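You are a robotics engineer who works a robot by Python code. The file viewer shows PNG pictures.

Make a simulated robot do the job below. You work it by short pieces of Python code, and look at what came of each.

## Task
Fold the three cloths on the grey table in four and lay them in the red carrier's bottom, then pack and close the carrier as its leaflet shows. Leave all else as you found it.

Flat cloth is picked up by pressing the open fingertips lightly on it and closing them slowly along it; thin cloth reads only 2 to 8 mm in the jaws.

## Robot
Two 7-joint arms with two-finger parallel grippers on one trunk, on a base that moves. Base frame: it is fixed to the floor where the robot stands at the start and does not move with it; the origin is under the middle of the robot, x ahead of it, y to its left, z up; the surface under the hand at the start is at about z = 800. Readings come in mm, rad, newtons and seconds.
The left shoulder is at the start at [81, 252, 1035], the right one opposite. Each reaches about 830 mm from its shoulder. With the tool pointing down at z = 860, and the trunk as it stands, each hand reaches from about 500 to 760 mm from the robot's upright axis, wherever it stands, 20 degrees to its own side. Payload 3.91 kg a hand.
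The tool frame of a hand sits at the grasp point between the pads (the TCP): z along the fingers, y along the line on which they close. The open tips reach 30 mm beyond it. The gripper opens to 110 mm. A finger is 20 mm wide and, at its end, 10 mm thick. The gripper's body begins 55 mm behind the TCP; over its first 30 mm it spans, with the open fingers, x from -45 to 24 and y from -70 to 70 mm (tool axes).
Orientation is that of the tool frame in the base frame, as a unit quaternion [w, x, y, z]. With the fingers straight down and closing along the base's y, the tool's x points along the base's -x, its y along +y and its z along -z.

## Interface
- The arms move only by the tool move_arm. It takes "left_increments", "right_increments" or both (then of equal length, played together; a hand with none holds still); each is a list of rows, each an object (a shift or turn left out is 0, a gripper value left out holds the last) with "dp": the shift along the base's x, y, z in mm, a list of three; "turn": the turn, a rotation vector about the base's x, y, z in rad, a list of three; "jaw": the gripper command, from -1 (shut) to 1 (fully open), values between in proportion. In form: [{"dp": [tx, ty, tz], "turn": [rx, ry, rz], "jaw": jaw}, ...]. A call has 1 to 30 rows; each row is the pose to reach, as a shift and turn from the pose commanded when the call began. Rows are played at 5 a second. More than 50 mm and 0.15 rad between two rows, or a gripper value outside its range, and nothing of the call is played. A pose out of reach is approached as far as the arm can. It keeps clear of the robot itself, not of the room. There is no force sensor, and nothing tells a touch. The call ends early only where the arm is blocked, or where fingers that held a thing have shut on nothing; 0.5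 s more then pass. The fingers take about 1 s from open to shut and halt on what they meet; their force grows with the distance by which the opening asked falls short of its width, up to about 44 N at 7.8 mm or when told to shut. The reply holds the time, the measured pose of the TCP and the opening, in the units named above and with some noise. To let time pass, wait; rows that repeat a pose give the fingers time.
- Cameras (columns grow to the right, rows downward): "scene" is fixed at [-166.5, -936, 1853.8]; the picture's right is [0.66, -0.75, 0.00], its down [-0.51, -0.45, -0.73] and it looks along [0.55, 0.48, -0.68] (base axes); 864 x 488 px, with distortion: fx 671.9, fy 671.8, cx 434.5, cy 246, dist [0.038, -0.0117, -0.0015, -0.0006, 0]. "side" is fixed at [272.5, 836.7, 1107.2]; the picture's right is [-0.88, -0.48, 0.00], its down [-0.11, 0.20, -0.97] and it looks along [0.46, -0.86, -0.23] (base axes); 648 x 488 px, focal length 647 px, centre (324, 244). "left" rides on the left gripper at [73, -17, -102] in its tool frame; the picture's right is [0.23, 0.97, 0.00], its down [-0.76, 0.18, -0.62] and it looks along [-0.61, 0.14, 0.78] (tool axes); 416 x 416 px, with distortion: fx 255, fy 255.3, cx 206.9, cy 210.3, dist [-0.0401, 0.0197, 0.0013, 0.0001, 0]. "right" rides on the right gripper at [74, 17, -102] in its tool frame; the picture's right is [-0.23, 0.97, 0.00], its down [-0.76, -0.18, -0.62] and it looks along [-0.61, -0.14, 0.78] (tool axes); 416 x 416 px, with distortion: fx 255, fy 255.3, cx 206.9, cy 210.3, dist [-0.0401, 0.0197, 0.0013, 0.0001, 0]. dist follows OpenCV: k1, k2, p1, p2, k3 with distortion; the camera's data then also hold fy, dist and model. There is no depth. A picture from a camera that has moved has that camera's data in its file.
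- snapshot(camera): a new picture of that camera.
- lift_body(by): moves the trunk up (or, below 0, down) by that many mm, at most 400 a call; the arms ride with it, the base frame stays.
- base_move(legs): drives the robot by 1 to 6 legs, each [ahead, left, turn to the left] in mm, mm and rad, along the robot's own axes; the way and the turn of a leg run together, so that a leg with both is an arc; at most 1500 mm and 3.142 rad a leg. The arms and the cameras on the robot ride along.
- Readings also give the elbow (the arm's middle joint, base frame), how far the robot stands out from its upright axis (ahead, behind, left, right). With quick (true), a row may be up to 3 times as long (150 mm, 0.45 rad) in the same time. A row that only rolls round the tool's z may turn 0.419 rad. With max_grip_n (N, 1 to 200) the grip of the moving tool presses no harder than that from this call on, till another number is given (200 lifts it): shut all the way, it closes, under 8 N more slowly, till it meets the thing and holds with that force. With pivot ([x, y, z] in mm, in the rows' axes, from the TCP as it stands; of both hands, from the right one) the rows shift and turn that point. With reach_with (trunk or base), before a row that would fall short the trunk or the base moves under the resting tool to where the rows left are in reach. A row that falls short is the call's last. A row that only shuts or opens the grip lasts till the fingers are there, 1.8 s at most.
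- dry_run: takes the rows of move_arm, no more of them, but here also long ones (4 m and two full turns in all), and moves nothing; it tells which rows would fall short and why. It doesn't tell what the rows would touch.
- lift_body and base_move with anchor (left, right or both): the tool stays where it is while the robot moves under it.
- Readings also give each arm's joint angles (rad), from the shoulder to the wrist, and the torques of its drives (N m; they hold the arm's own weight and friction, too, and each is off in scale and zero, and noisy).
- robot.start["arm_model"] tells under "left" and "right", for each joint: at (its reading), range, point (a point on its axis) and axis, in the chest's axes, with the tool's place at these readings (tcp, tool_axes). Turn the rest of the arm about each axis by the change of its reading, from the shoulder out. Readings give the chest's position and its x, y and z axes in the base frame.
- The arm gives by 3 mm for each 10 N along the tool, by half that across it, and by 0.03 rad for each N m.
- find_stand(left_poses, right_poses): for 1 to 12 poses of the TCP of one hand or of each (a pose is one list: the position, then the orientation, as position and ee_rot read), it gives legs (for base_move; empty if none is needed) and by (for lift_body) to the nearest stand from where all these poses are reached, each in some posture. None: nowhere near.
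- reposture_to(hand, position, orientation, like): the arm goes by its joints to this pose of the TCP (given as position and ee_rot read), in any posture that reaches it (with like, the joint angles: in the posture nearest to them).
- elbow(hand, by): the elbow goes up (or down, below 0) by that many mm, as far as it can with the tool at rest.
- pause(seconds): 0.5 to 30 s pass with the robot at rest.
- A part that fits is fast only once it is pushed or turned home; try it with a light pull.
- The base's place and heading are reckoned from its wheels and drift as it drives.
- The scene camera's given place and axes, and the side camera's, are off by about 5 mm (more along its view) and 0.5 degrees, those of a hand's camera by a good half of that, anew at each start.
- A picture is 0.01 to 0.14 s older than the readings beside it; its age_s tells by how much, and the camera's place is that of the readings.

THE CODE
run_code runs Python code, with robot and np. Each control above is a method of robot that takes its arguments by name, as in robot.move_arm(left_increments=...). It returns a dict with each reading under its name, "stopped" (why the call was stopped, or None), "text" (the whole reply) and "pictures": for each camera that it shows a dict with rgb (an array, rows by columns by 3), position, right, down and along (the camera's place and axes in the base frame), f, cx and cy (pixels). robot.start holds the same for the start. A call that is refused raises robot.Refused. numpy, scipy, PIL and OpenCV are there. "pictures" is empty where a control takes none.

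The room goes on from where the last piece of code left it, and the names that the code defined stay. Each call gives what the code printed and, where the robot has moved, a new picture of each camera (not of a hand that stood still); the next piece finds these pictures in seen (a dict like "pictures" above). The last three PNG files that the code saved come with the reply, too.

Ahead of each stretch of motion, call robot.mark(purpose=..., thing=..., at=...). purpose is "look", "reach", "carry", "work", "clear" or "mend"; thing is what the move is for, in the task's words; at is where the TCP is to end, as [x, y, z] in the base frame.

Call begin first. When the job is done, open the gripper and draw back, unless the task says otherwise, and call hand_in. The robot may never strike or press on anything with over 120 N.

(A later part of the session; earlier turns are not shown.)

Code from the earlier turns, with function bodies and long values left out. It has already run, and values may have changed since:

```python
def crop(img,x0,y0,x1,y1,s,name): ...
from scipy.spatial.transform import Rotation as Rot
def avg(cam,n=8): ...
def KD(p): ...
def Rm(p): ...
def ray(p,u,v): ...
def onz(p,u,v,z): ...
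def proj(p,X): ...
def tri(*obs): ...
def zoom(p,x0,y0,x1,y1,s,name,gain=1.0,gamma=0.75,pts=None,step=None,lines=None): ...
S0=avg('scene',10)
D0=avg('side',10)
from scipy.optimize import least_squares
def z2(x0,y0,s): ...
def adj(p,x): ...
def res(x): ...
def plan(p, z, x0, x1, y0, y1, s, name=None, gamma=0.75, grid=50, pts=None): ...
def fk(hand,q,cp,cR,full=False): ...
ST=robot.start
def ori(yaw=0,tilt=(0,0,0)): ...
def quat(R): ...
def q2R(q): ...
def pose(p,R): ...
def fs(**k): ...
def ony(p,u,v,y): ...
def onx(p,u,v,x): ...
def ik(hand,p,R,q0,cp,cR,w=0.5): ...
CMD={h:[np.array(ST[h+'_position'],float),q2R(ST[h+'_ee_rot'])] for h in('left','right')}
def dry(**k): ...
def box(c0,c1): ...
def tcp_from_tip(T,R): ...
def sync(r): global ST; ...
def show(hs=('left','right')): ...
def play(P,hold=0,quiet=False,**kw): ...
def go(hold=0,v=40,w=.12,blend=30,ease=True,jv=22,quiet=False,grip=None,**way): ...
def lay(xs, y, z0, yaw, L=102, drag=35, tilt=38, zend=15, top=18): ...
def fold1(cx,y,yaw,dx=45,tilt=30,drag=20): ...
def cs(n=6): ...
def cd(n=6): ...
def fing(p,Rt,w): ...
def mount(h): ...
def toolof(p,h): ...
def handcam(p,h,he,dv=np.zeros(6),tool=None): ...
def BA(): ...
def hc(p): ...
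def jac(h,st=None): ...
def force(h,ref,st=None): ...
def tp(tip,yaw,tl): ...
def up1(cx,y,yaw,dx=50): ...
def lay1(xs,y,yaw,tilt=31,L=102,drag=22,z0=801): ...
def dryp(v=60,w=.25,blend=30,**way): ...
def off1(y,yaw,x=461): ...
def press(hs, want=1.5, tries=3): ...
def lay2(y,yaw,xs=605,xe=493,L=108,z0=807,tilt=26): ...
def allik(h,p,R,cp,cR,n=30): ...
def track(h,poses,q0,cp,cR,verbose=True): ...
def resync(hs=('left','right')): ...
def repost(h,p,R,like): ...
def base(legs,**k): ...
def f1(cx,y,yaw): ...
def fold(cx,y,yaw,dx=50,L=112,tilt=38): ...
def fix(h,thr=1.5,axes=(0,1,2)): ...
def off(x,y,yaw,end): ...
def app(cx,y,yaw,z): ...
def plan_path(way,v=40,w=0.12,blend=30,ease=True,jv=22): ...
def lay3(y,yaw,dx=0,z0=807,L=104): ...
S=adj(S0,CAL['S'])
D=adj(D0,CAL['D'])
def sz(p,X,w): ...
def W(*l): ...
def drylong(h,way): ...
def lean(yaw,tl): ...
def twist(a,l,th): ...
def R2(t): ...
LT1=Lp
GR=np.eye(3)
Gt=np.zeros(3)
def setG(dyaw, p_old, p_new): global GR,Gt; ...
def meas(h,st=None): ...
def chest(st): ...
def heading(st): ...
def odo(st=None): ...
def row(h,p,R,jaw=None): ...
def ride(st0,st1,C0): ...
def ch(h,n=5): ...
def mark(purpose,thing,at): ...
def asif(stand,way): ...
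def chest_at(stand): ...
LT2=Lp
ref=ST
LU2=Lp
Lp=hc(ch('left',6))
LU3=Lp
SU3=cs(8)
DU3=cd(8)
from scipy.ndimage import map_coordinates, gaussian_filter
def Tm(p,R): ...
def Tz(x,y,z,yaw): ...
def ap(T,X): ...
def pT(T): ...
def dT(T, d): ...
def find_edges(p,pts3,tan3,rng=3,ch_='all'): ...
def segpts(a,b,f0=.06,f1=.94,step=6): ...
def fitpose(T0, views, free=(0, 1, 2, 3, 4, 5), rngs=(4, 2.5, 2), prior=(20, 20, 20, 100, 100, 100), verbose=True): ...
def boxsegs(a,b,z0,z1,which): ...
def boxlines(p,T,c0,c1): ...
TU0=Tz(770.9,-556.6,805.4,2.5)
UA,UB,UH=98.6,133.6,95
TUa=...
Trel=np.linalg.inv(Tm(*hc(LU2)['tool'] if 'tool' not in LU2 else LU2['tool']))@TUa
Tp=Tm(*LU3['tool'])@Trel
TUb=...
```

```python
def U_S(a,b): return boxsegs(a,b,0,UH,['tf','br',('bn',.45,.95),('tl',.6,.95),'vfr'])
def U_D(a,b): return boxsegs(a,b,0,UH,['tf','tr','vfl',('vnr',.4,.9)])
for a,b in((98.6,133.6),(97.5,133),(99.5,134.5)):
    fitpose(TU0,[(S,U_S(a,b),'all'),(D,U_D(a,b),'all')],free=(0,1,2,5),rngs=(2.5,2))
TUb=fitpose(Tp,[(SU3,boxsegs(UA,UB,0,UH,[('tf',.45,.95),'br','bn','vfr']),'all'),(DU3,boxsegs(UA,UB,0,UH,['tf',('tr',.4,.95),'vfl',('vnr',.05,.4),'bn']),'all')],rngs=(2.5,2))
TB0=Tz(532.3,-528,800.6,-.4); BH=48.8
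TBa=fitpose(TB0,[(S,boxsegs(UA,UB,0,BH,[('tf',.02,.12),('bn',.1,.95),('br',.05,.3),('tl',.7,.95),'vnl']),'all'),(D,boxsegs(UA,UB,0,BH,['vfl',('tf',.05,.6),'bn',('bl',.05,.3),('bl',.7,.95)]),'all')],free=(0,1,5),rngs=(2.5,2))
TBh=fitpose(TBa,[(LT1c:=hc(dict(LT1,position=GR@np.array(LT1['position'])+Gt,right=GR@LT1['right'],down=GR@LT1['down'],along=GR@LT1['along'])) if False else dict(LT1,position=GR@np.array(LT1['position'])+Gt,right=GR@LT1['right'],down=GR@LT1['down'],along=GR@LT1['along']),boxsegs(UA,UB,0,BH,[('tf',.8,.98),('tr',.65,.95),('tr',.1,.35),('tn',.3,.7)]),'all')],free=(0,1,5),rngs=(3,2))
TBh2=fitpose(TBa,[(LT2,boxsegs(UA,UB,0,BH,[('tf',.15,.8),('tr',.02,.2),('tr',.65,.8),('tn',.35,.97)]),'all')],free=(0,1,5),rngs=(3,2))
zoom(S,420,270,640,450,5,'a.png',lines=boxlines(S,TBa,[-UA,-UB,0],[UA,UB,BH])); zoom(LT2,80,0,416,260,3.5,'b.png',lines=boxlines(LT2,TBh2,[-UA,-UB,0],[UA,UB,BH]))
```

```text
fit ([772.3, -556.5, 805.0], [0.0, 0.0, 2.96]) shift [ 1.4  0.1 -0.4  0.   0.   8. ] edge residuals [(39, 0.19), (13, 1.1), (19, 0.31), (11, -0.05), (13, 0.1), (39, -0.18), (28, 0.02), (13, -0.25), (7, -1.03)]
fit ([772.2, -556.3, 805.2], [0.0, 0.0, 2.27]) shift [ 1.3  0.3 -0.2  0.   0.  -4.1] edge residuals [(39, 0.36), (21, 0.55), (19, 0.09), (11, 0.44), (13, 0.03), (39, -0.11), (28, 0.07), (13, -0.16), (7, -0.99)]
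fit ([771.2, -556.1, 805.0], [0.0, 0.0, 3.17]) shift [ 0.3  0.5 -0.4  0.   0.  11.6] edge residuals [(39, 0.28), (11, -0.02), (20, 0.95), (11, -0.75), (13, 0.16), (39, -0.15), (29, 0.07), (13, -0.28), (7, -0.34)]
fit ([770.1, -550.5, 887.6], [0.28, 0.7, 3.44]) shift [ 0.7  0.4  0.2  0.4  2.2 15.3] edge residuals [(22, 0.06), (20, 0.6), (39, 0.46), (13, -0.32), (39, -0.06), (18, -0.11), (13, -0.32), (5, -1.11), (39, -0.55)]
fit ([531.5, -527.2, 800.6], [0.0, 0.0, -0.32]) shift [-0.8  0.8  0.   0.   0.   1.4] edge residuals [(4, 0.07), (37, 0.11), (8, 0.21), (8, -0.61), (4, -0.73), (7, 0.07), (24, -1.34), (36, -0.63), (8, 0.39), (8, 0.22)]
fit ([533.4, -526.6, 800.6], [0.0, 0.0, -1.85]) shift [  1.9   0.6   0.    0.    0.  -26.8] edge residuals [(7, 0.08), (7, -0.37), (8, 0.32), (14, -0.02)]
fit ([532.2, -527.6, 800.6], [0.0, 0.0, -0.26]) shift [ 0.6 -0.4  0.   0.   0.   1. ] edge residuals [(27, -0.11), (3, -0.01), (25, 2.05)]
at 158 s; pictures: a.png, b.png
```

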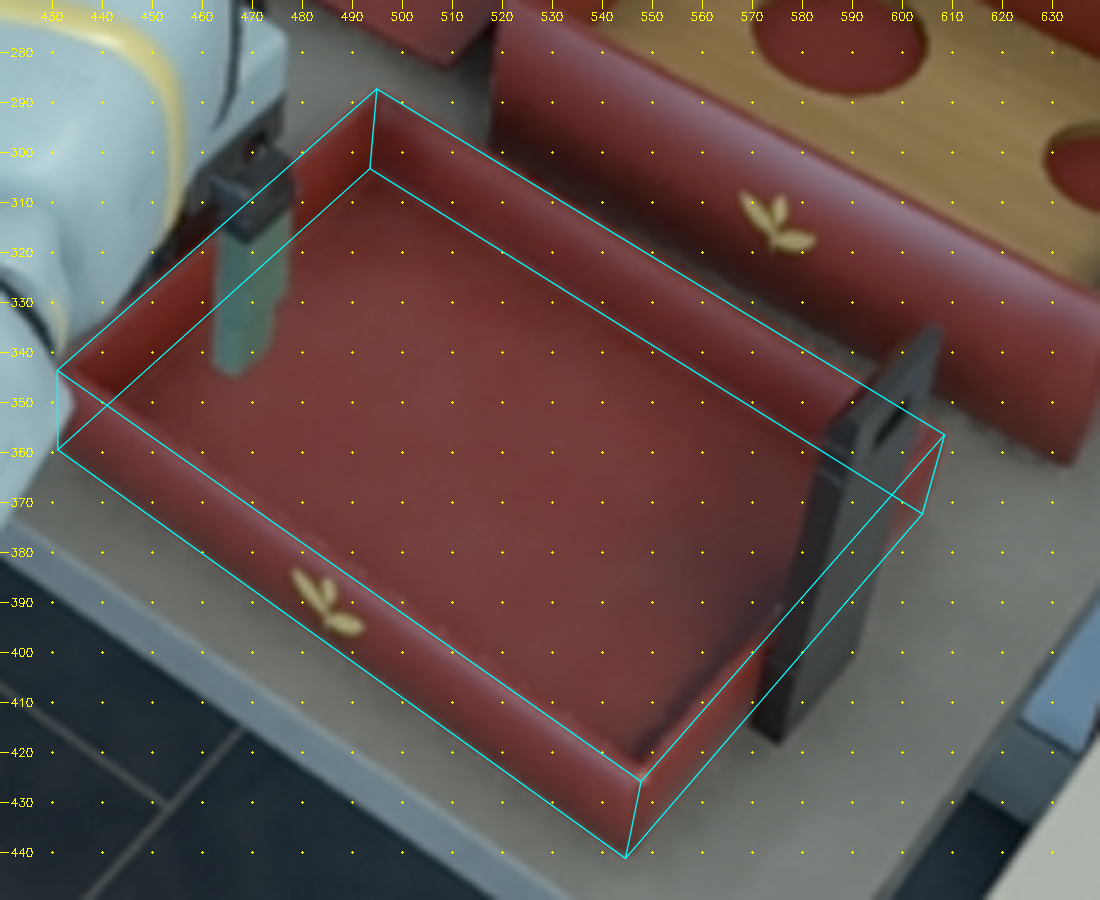

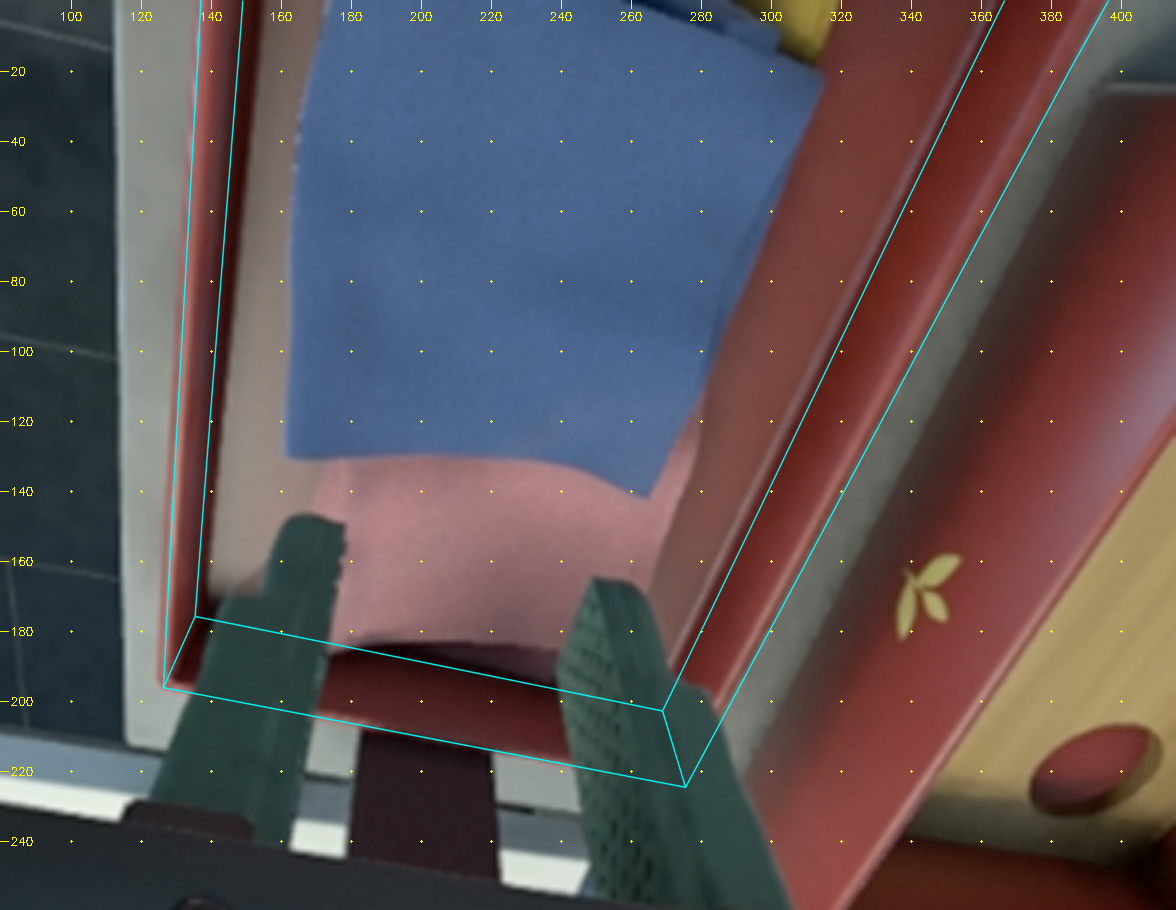

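```python
Rpl=ori(-90.2,(-.15,-.62,0))
w=[([660,-545,1030],ori(-89,(-.15,-.62,0))),([585,-527,1064],Rpl),([435.3,-526.9,1060],Rpl)]
if dryp(v=30,left=w+[([435.3,-526.9,906],Rpl)]):
    go(left=w,v=24,blend=25)
    Lp=hc(ch('left',6)); LU4=Lp; SU4=cs(8); DU4=cd(8)
    Tp=Tm(*Lp['tool'])@Trel; print('predicted',pT(Tp)); TB=Tz(531.5,-527.4,800.6,-.3)
    zoom(SU4,420,220,660,450,5,'a.png',lines=boxlines(SU4,Tp,[-UA,-UB,0],[UA,UB,UH]))
    zoom(Lp,0,0,416,260,3,'b.png',lines=boxlines(Lp,TB,[-UA,-UB,0],[UA,UB,BH])+[proj(Lp,ap(Tp,np.linspace([-UA,-UB,0],[-UA,70,0],12)))])
```

```text
dry 16 every row is in reach
rows 15 clock 161.0 chest [227.2, -275.5, 1046.7]
left at [ 435.2 -527.  1060.2] err [-0.1 -0.1  0.2] rot err(mrad) [1.3 6.6 0.3] open 5.8 q [2.65, 0.22, -1.44, 1.73, 2.08, -1.71, 0.9] tq [16.79, 3.3, 9.53, -4.98, -0.61, -0.62, -0.18]
predicted ([531.2, -524.6, 1004.1], [0.14, -0.2, -0.11])
at 161 s; pictures: scene, left, side, a.png, b.png
```

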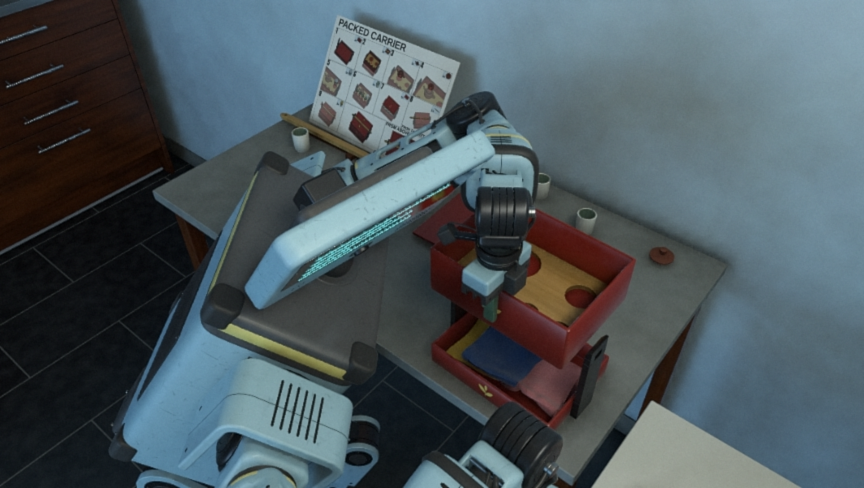

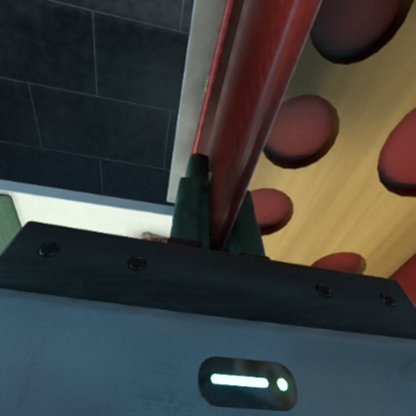

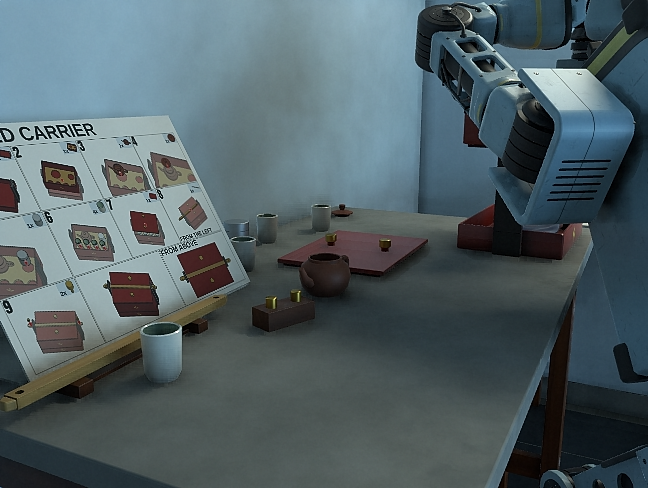

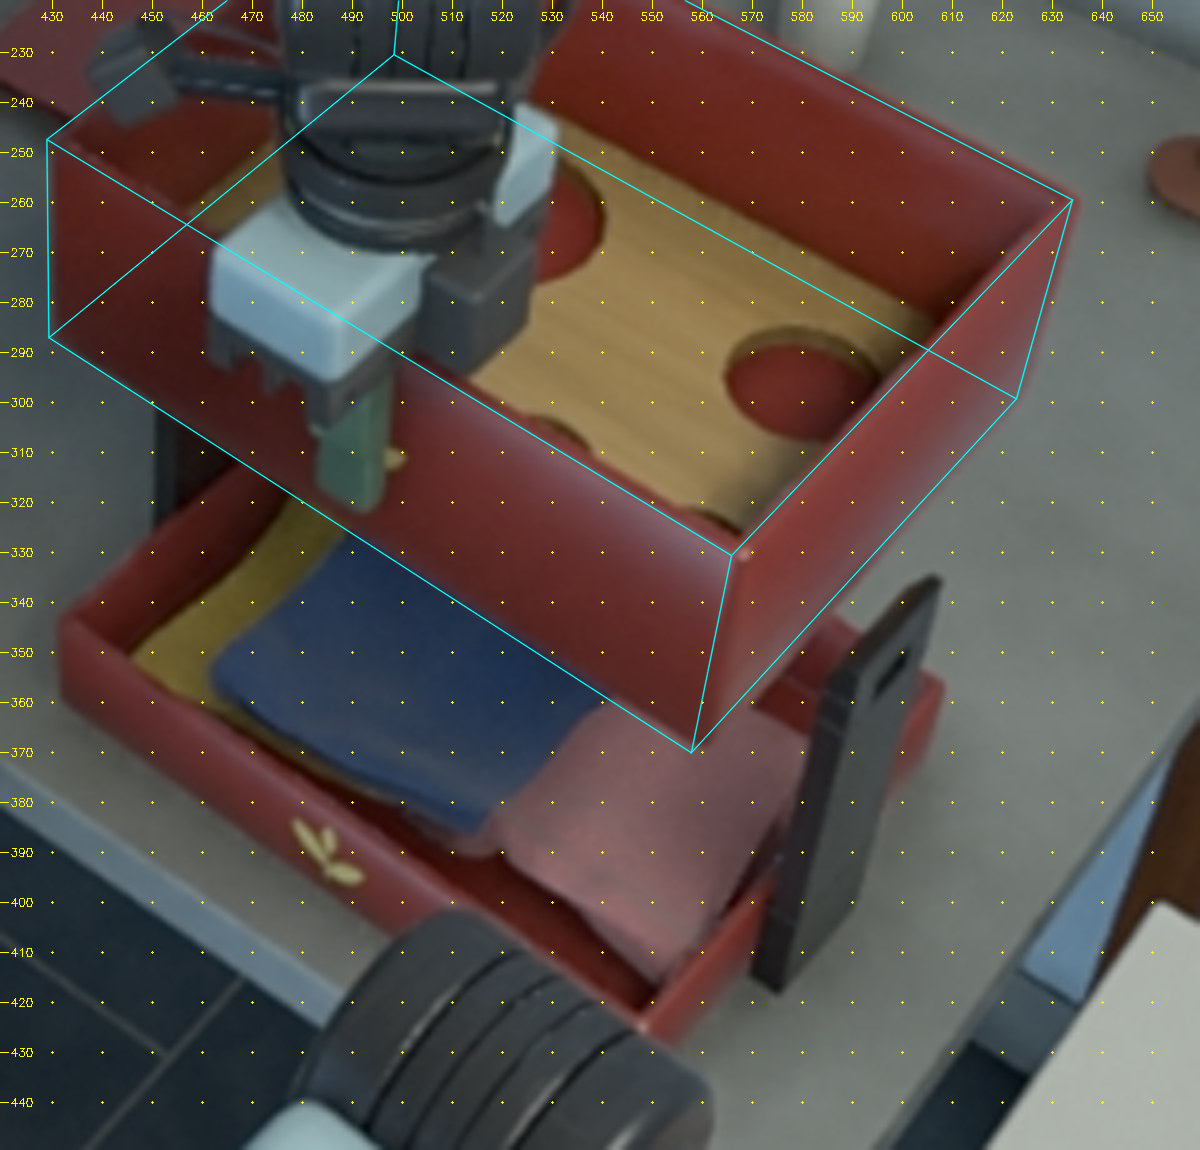

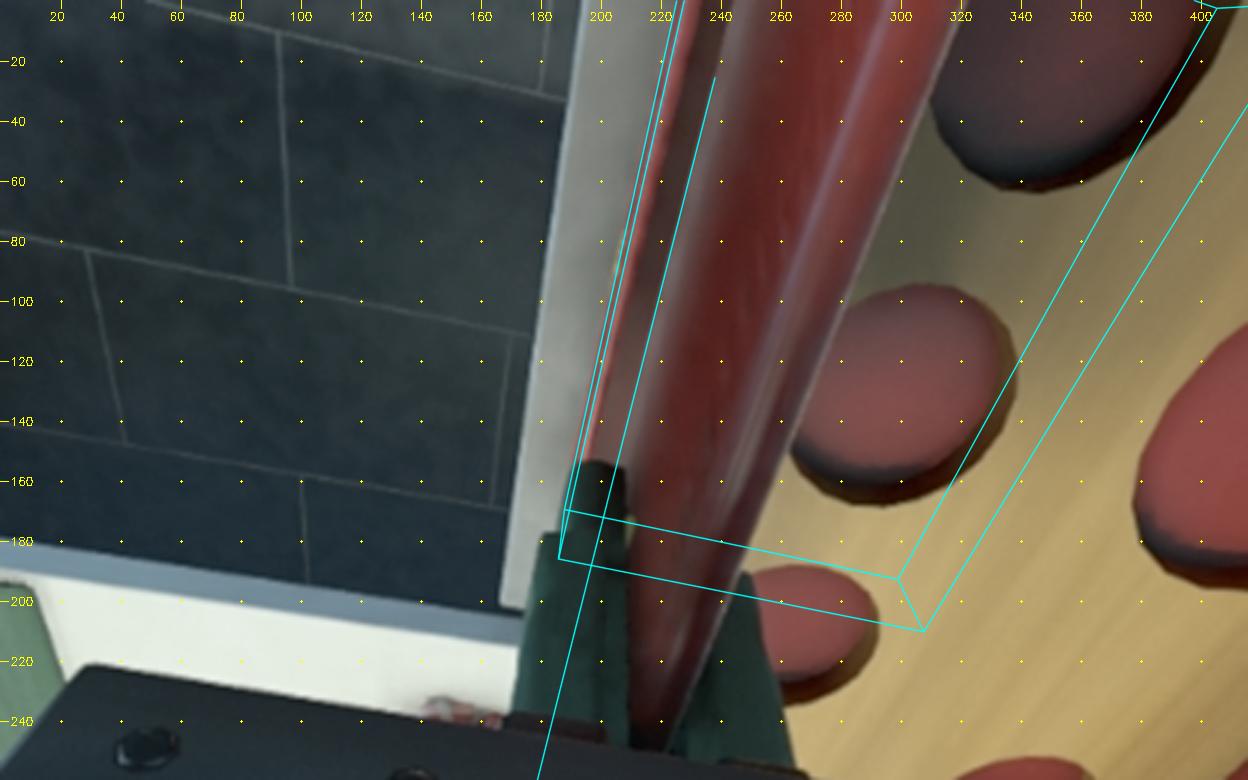

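```python
Tf=fitpose(Tp,[(SU4,boxsegs(UA,UB,0,UH,[('tf',.45,.95),'br',('bn',.02,.2),('bn',.5,.95),'vfr','vnl']),'all')],free=(0,1,5),rngs=(2.5,2))
Tb=fitpose(TB,[(SU4,boxsegs(UA,UB,0,BH,[('tf',.9,.98),('bn',.05,.55),('br',.85,.98),('tl',.02,.3),'vnl','vfr']),'all')],free=(0,1,5),rngs=(2.5,2))
print(Tf[:3,3]-Tb[:3,3])
```

```text
fit ([532.3, -527.4, 1004.1], [0.14, -0.2, 0.65]) shift [ 1.1 -2.7  0.   0.   0.  13.2] edge residuals [(22, 0.17), (26, 0.1), (8, 0.69), (20, -0.33), (13, -0.15), (13, 0.18)]
fit ([531.9, -527.7, 800.6], [0.0, 0.0, -0.17]) shift [ 0.4 -0.3  0.   0.   0.   2.3] edge residuals [(3, -0.14), (20, 0.0), (4, 0.75), (8, -0.35), (7, 0.05), (7, -0.11)]
[  0.4   0.3 203.5]
at 161 s; pictures: none, as the robot has not moved
```

```python
Rpl=ori(-90.4,(-.15,-.45,0))
go(left=[([435.0,-527.0,1022],Rpl)],v=10); ref=ST
e=meas('left')[0]-CMD['left'][0]
if np.abs(e).max()<1.2:
    go(left=[([435.0,-527.0,920],Rpl)],v=18)
    Lp=hc(ch('left',6)); LU5=Lp; SU5=cs(8)
    Tp=Tm(*Lp['tool'])@Trel; print('predicted',pT(Tp))
    Tf=fitpose(Tp,[(SU5,boxsegs(UA,UB,0,UH,[('tf',.45,.95),('br',.7,.95),('bn',.02,.2),('bn',.5,.95),'vfr','vnl']),'all')],free=(0,1,5),rngs=(2.5,2))
    zoom(SU5,420,250,640,450,5.5,'a.png')
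    zoom(Lp,120,0,340,260,4,'b.png',lines=boxlines(Lp,TB,[-UA,-UB,0],[UA,UB,BH])+[proj(Lp,ap(Tp,np.linspace([-UA,-UB,0],[-UA,70,0],12)))])
```

```text
rows 5 clock 162.5 chest [227.2, -275.6, 1046.8]
left at [ 434.5 -527.3 1022. ] err [-0.5 -0.3 -0. ] rot err(mrad) [2.7 2.2 3.8] open 5.8 q [2.59, 0.22, -1.48, 1.8, 2.02, -1.65, 0.93] tq [17.02, 2.71, 10.25, -4.4, -0.71, -0.61, -0.13]
rows 7 clock 164.3 chest [227.3, -275.6, 1046.0]
left at [ 434.4 -527.3  919.6] err [-0.6 -0.3 -0.4] rot err(mrad) [2.7 5.  2.4] open 5.8 q [2.45, 0.23, -1.62, 1.92, 1.84, -1.49, 0.99] tq [17.98, 1.28, 10.39, -3.47, -0.49, -0.67, -0.09]
predicted ([530.4, -525.0, 863.4], [0.17, -0.12, -0.14])
fit ([530.4, -528.2, 863.4], [0.17, -0.12, 0.38]) shift [ 0.  -3.2  0.   0.   0.   9.1] edge residuals [(22, 0.03), (4, -0.46), (7, 0.11), (12, -0.14), (13, 0.1), (13, -0.17)]
at 164 s; pictures: scene, left, side, a.png, b.png
```

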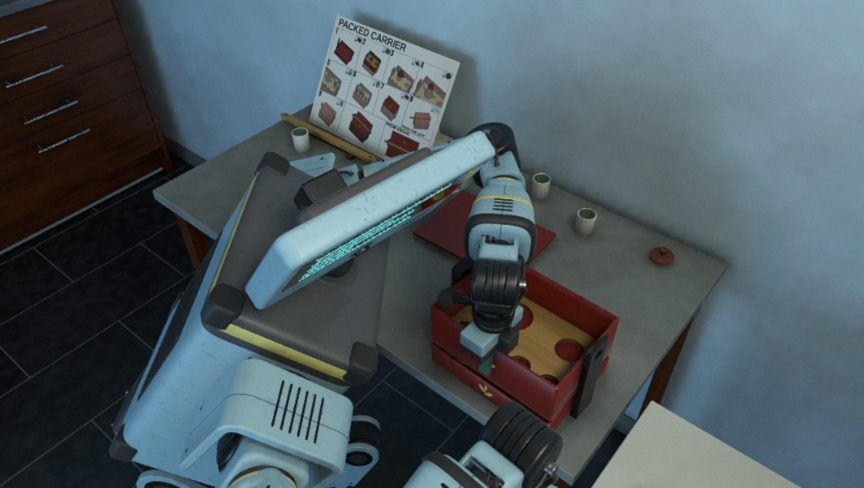

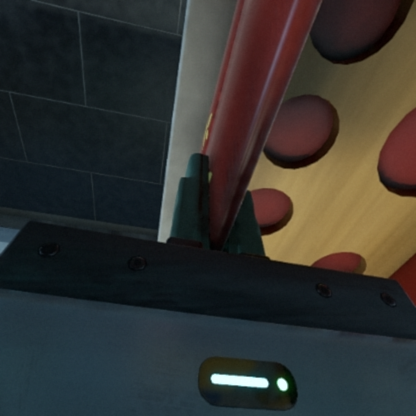

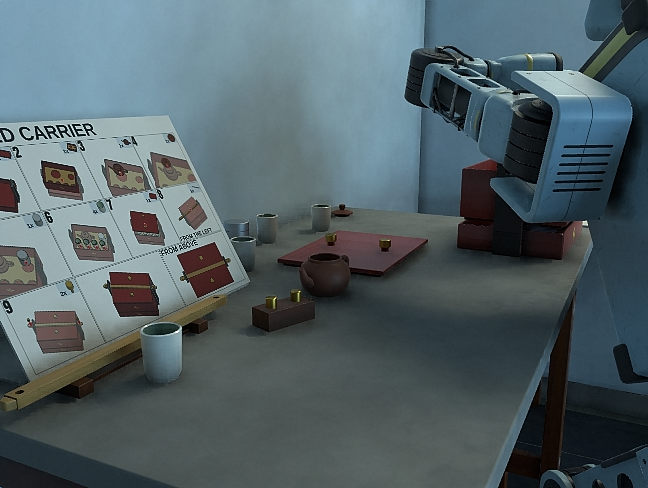

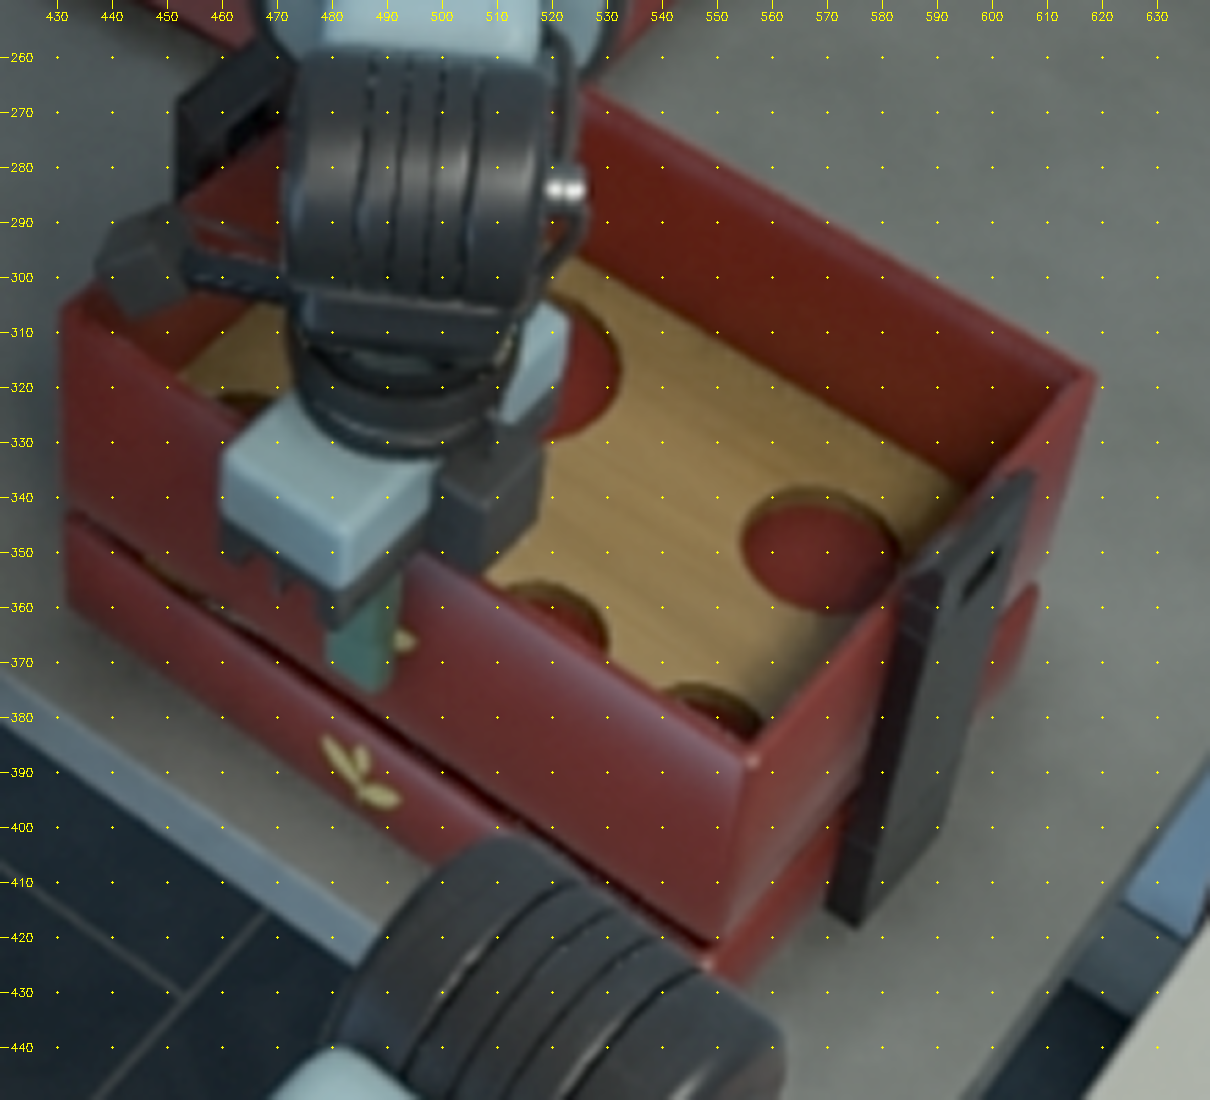

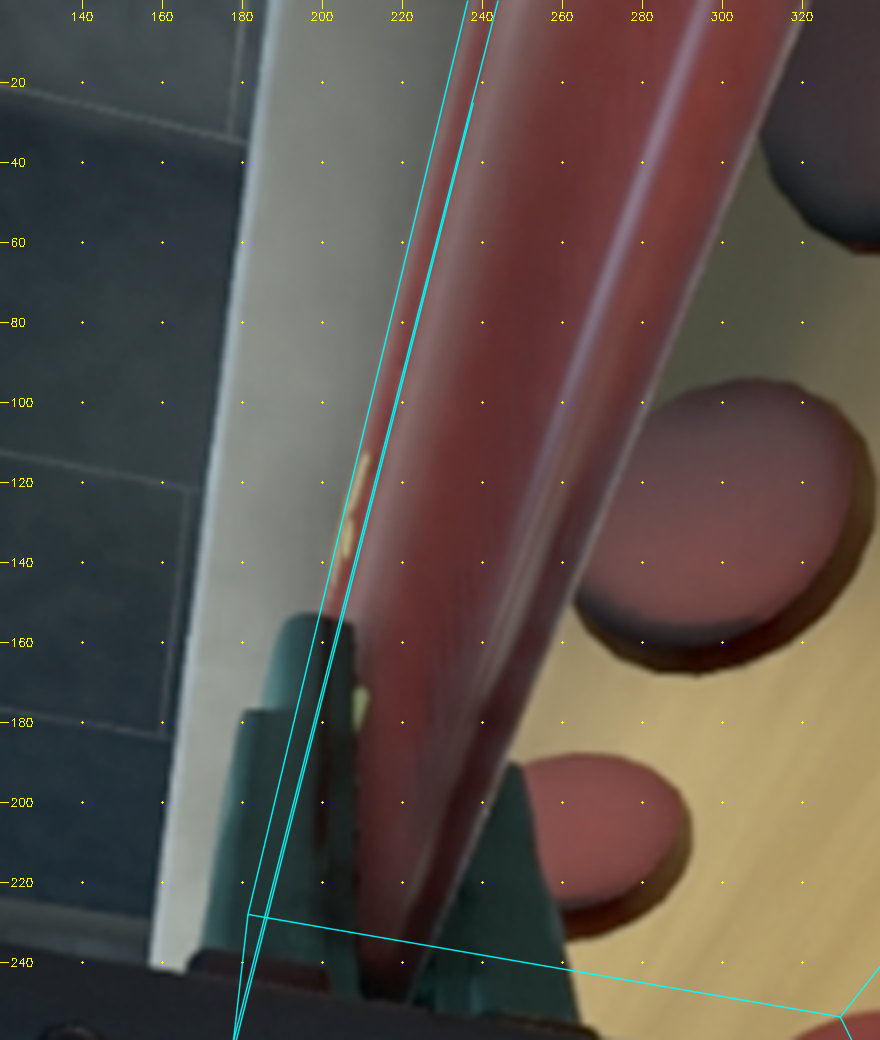

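```python
ref=ST
go(left=[([436.0,-526.8,913],Rpl),([436.0,-526.8,907.5],Rpl)],v=4,blend=0); print(force('left',ref))
if meas('left')[0][2]-CMD['left'][0][2]<1:
    go(left=[([436.0,-526.8,904],ori(-90.4,(-.1,-.1,0)))],v=3,blend=0); print(force('left',ref))
SU6=cs(8); zoom(SU6,420,250,640,450,5.5,'a.png'); zoom(cd(4),440,150,600,280,7,'b.png')
```

```text
rows 5 clock 165.8 chest [227.4, -275.4, 1046.0]
left at [ 436.2 -526.9  907. ] err [ 0.2 -0.1 -0.5] rot err(mrad) [2.7 5.  2.4] open 5.8 q [2.43, 0.24, -1.65, 1.93, 1.81, -1.47, 1.0] tq [18.15, 1.44, 10.41, -3.39, -0.56, -0.6, -0.11]
(array([-0.2, -0.2, -0.4]), -0.3)
rows 2 clock 166.5 chest [227.3, -275.4, 1045.9]
left at [ 434.8 -527.1  905.5] err [-1.2 -0.3  1.5] rot err(mrad) [-1.  -4.   2.4] open 5.8 q [2.43, 0.23, -1.65, 1.94, 1.81, -1.47, 1.0] tq [15.63, 1.39, 9.13, -3.0, -0.25, -0.84, -0.18]
(array([-0.3, -0.8,  5.2]), 5.6)
at 167 s; pictures: scene, left, side, a.png, b.png
```

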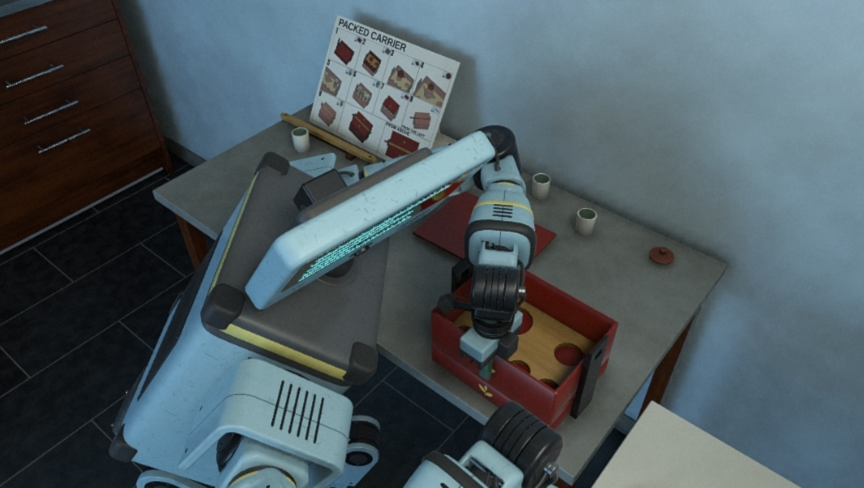

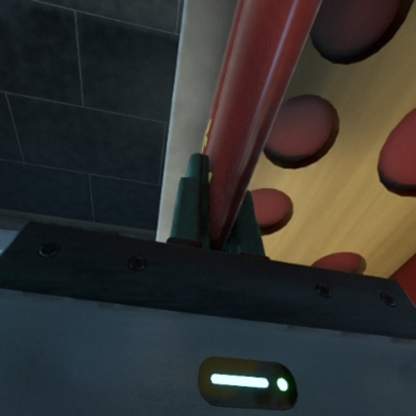

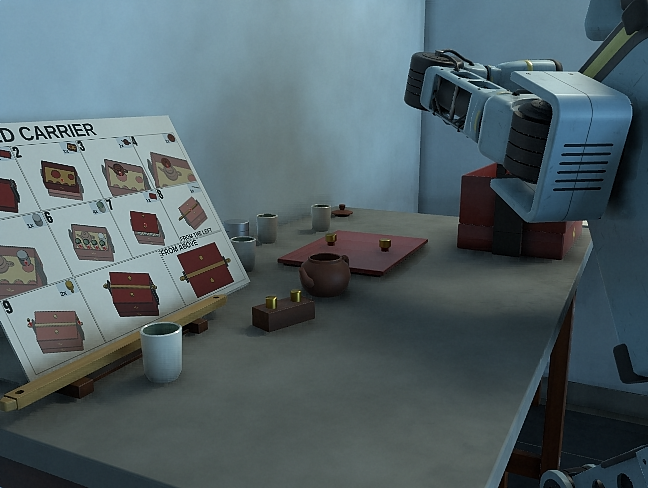

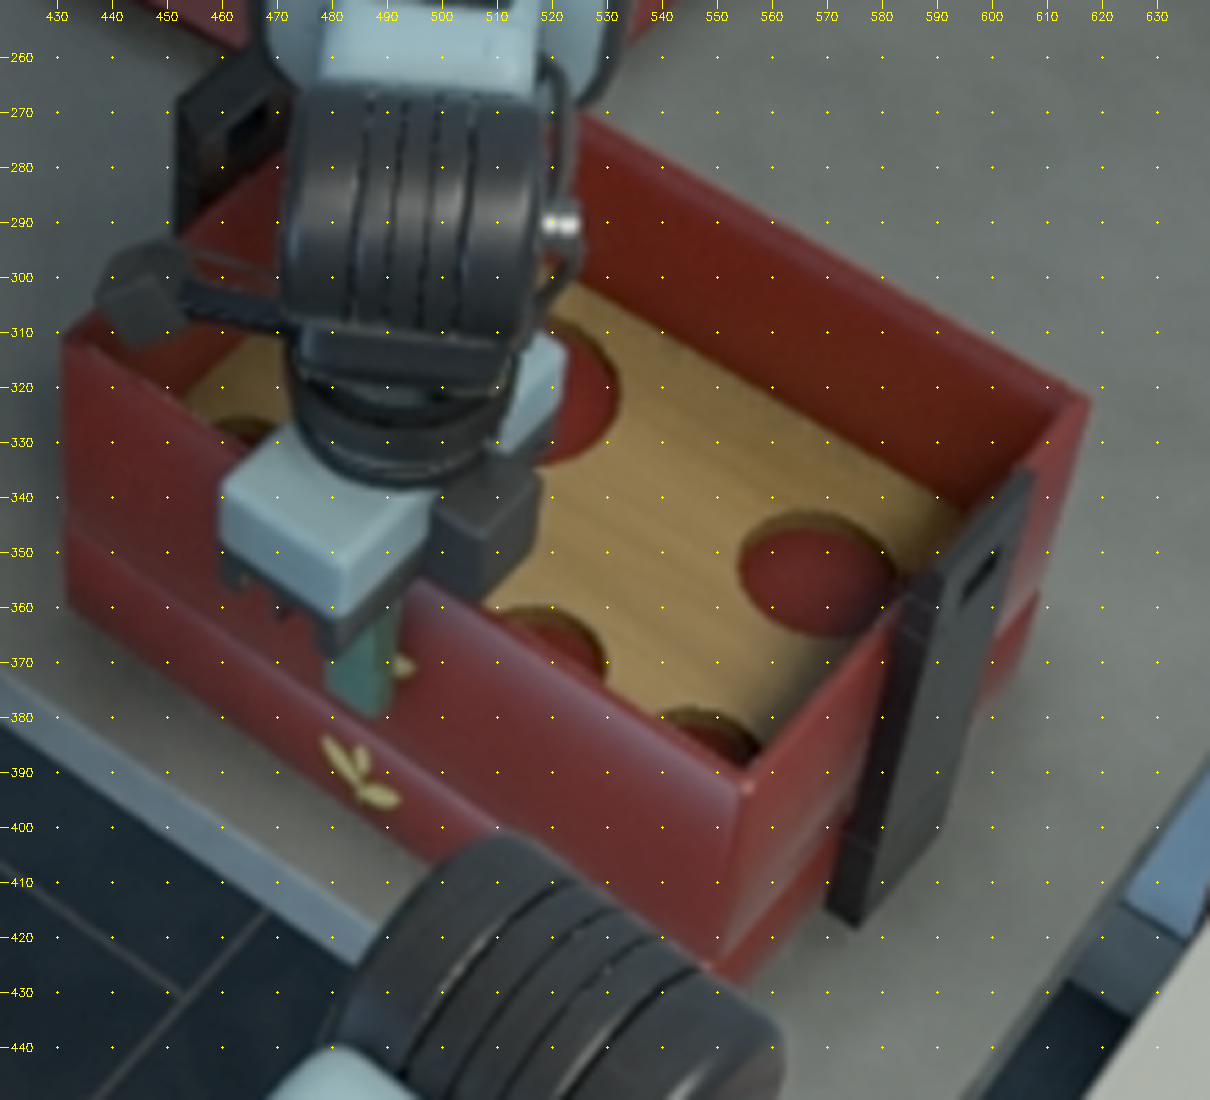

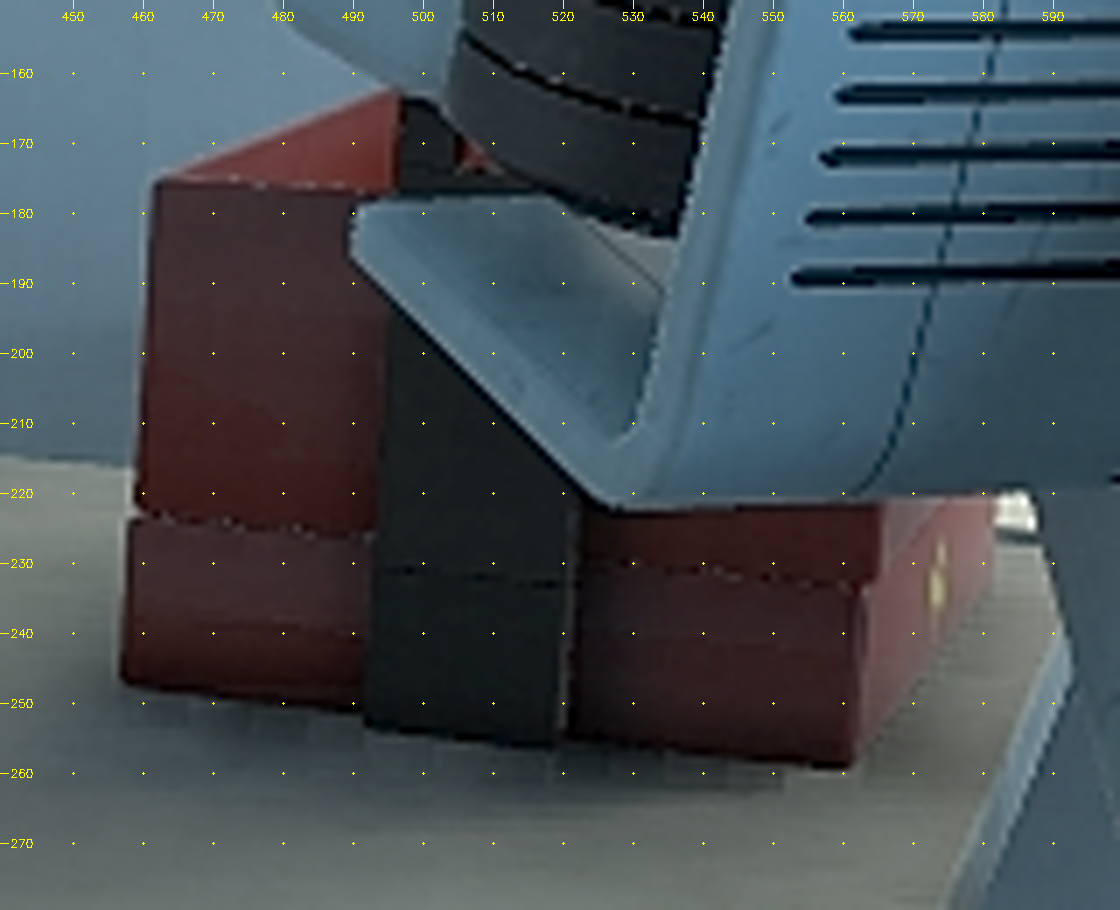

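```python
mark('clear','upper tier',[450,-520,1010])
go(left=[(None,None,30)],jv=13,ease=False,quiet=True)
go(left=[([436,-527,990],ori(-90.3),None,25),([500,-505,1030],ori(-90),60)],v=32)
Lp=hc(ch('left',6)); LU7=Lp; SU7=cs(8); DU7=cd(8)
zoom(SU7,420,250,640,450,5.5,'a.png'); zoom(DU7,440,150,600,280,7,'b.png'); plan(Lp,868,400,660,-690,-400,3.5,'c.png',grid=20)
```

```text
rows 7 clock 169.7 chest [226.9, -275.1, 1047.4]
left at [ 500.  -504.4 1030.6] err [-0.   0.6  0.6] rot err(mrad) [-2.8 -0.1 -3.2] open 60.5 q [2.59, 0.41, -1.5, 1.86, 2.02, -1.69, 0.8] tq [14.5, 0.34, 7.55, -3.98, -0.17, -0.03, -0.09]
at 170 s; pictures: scene, left, side, a.png, b.png, c.png
```

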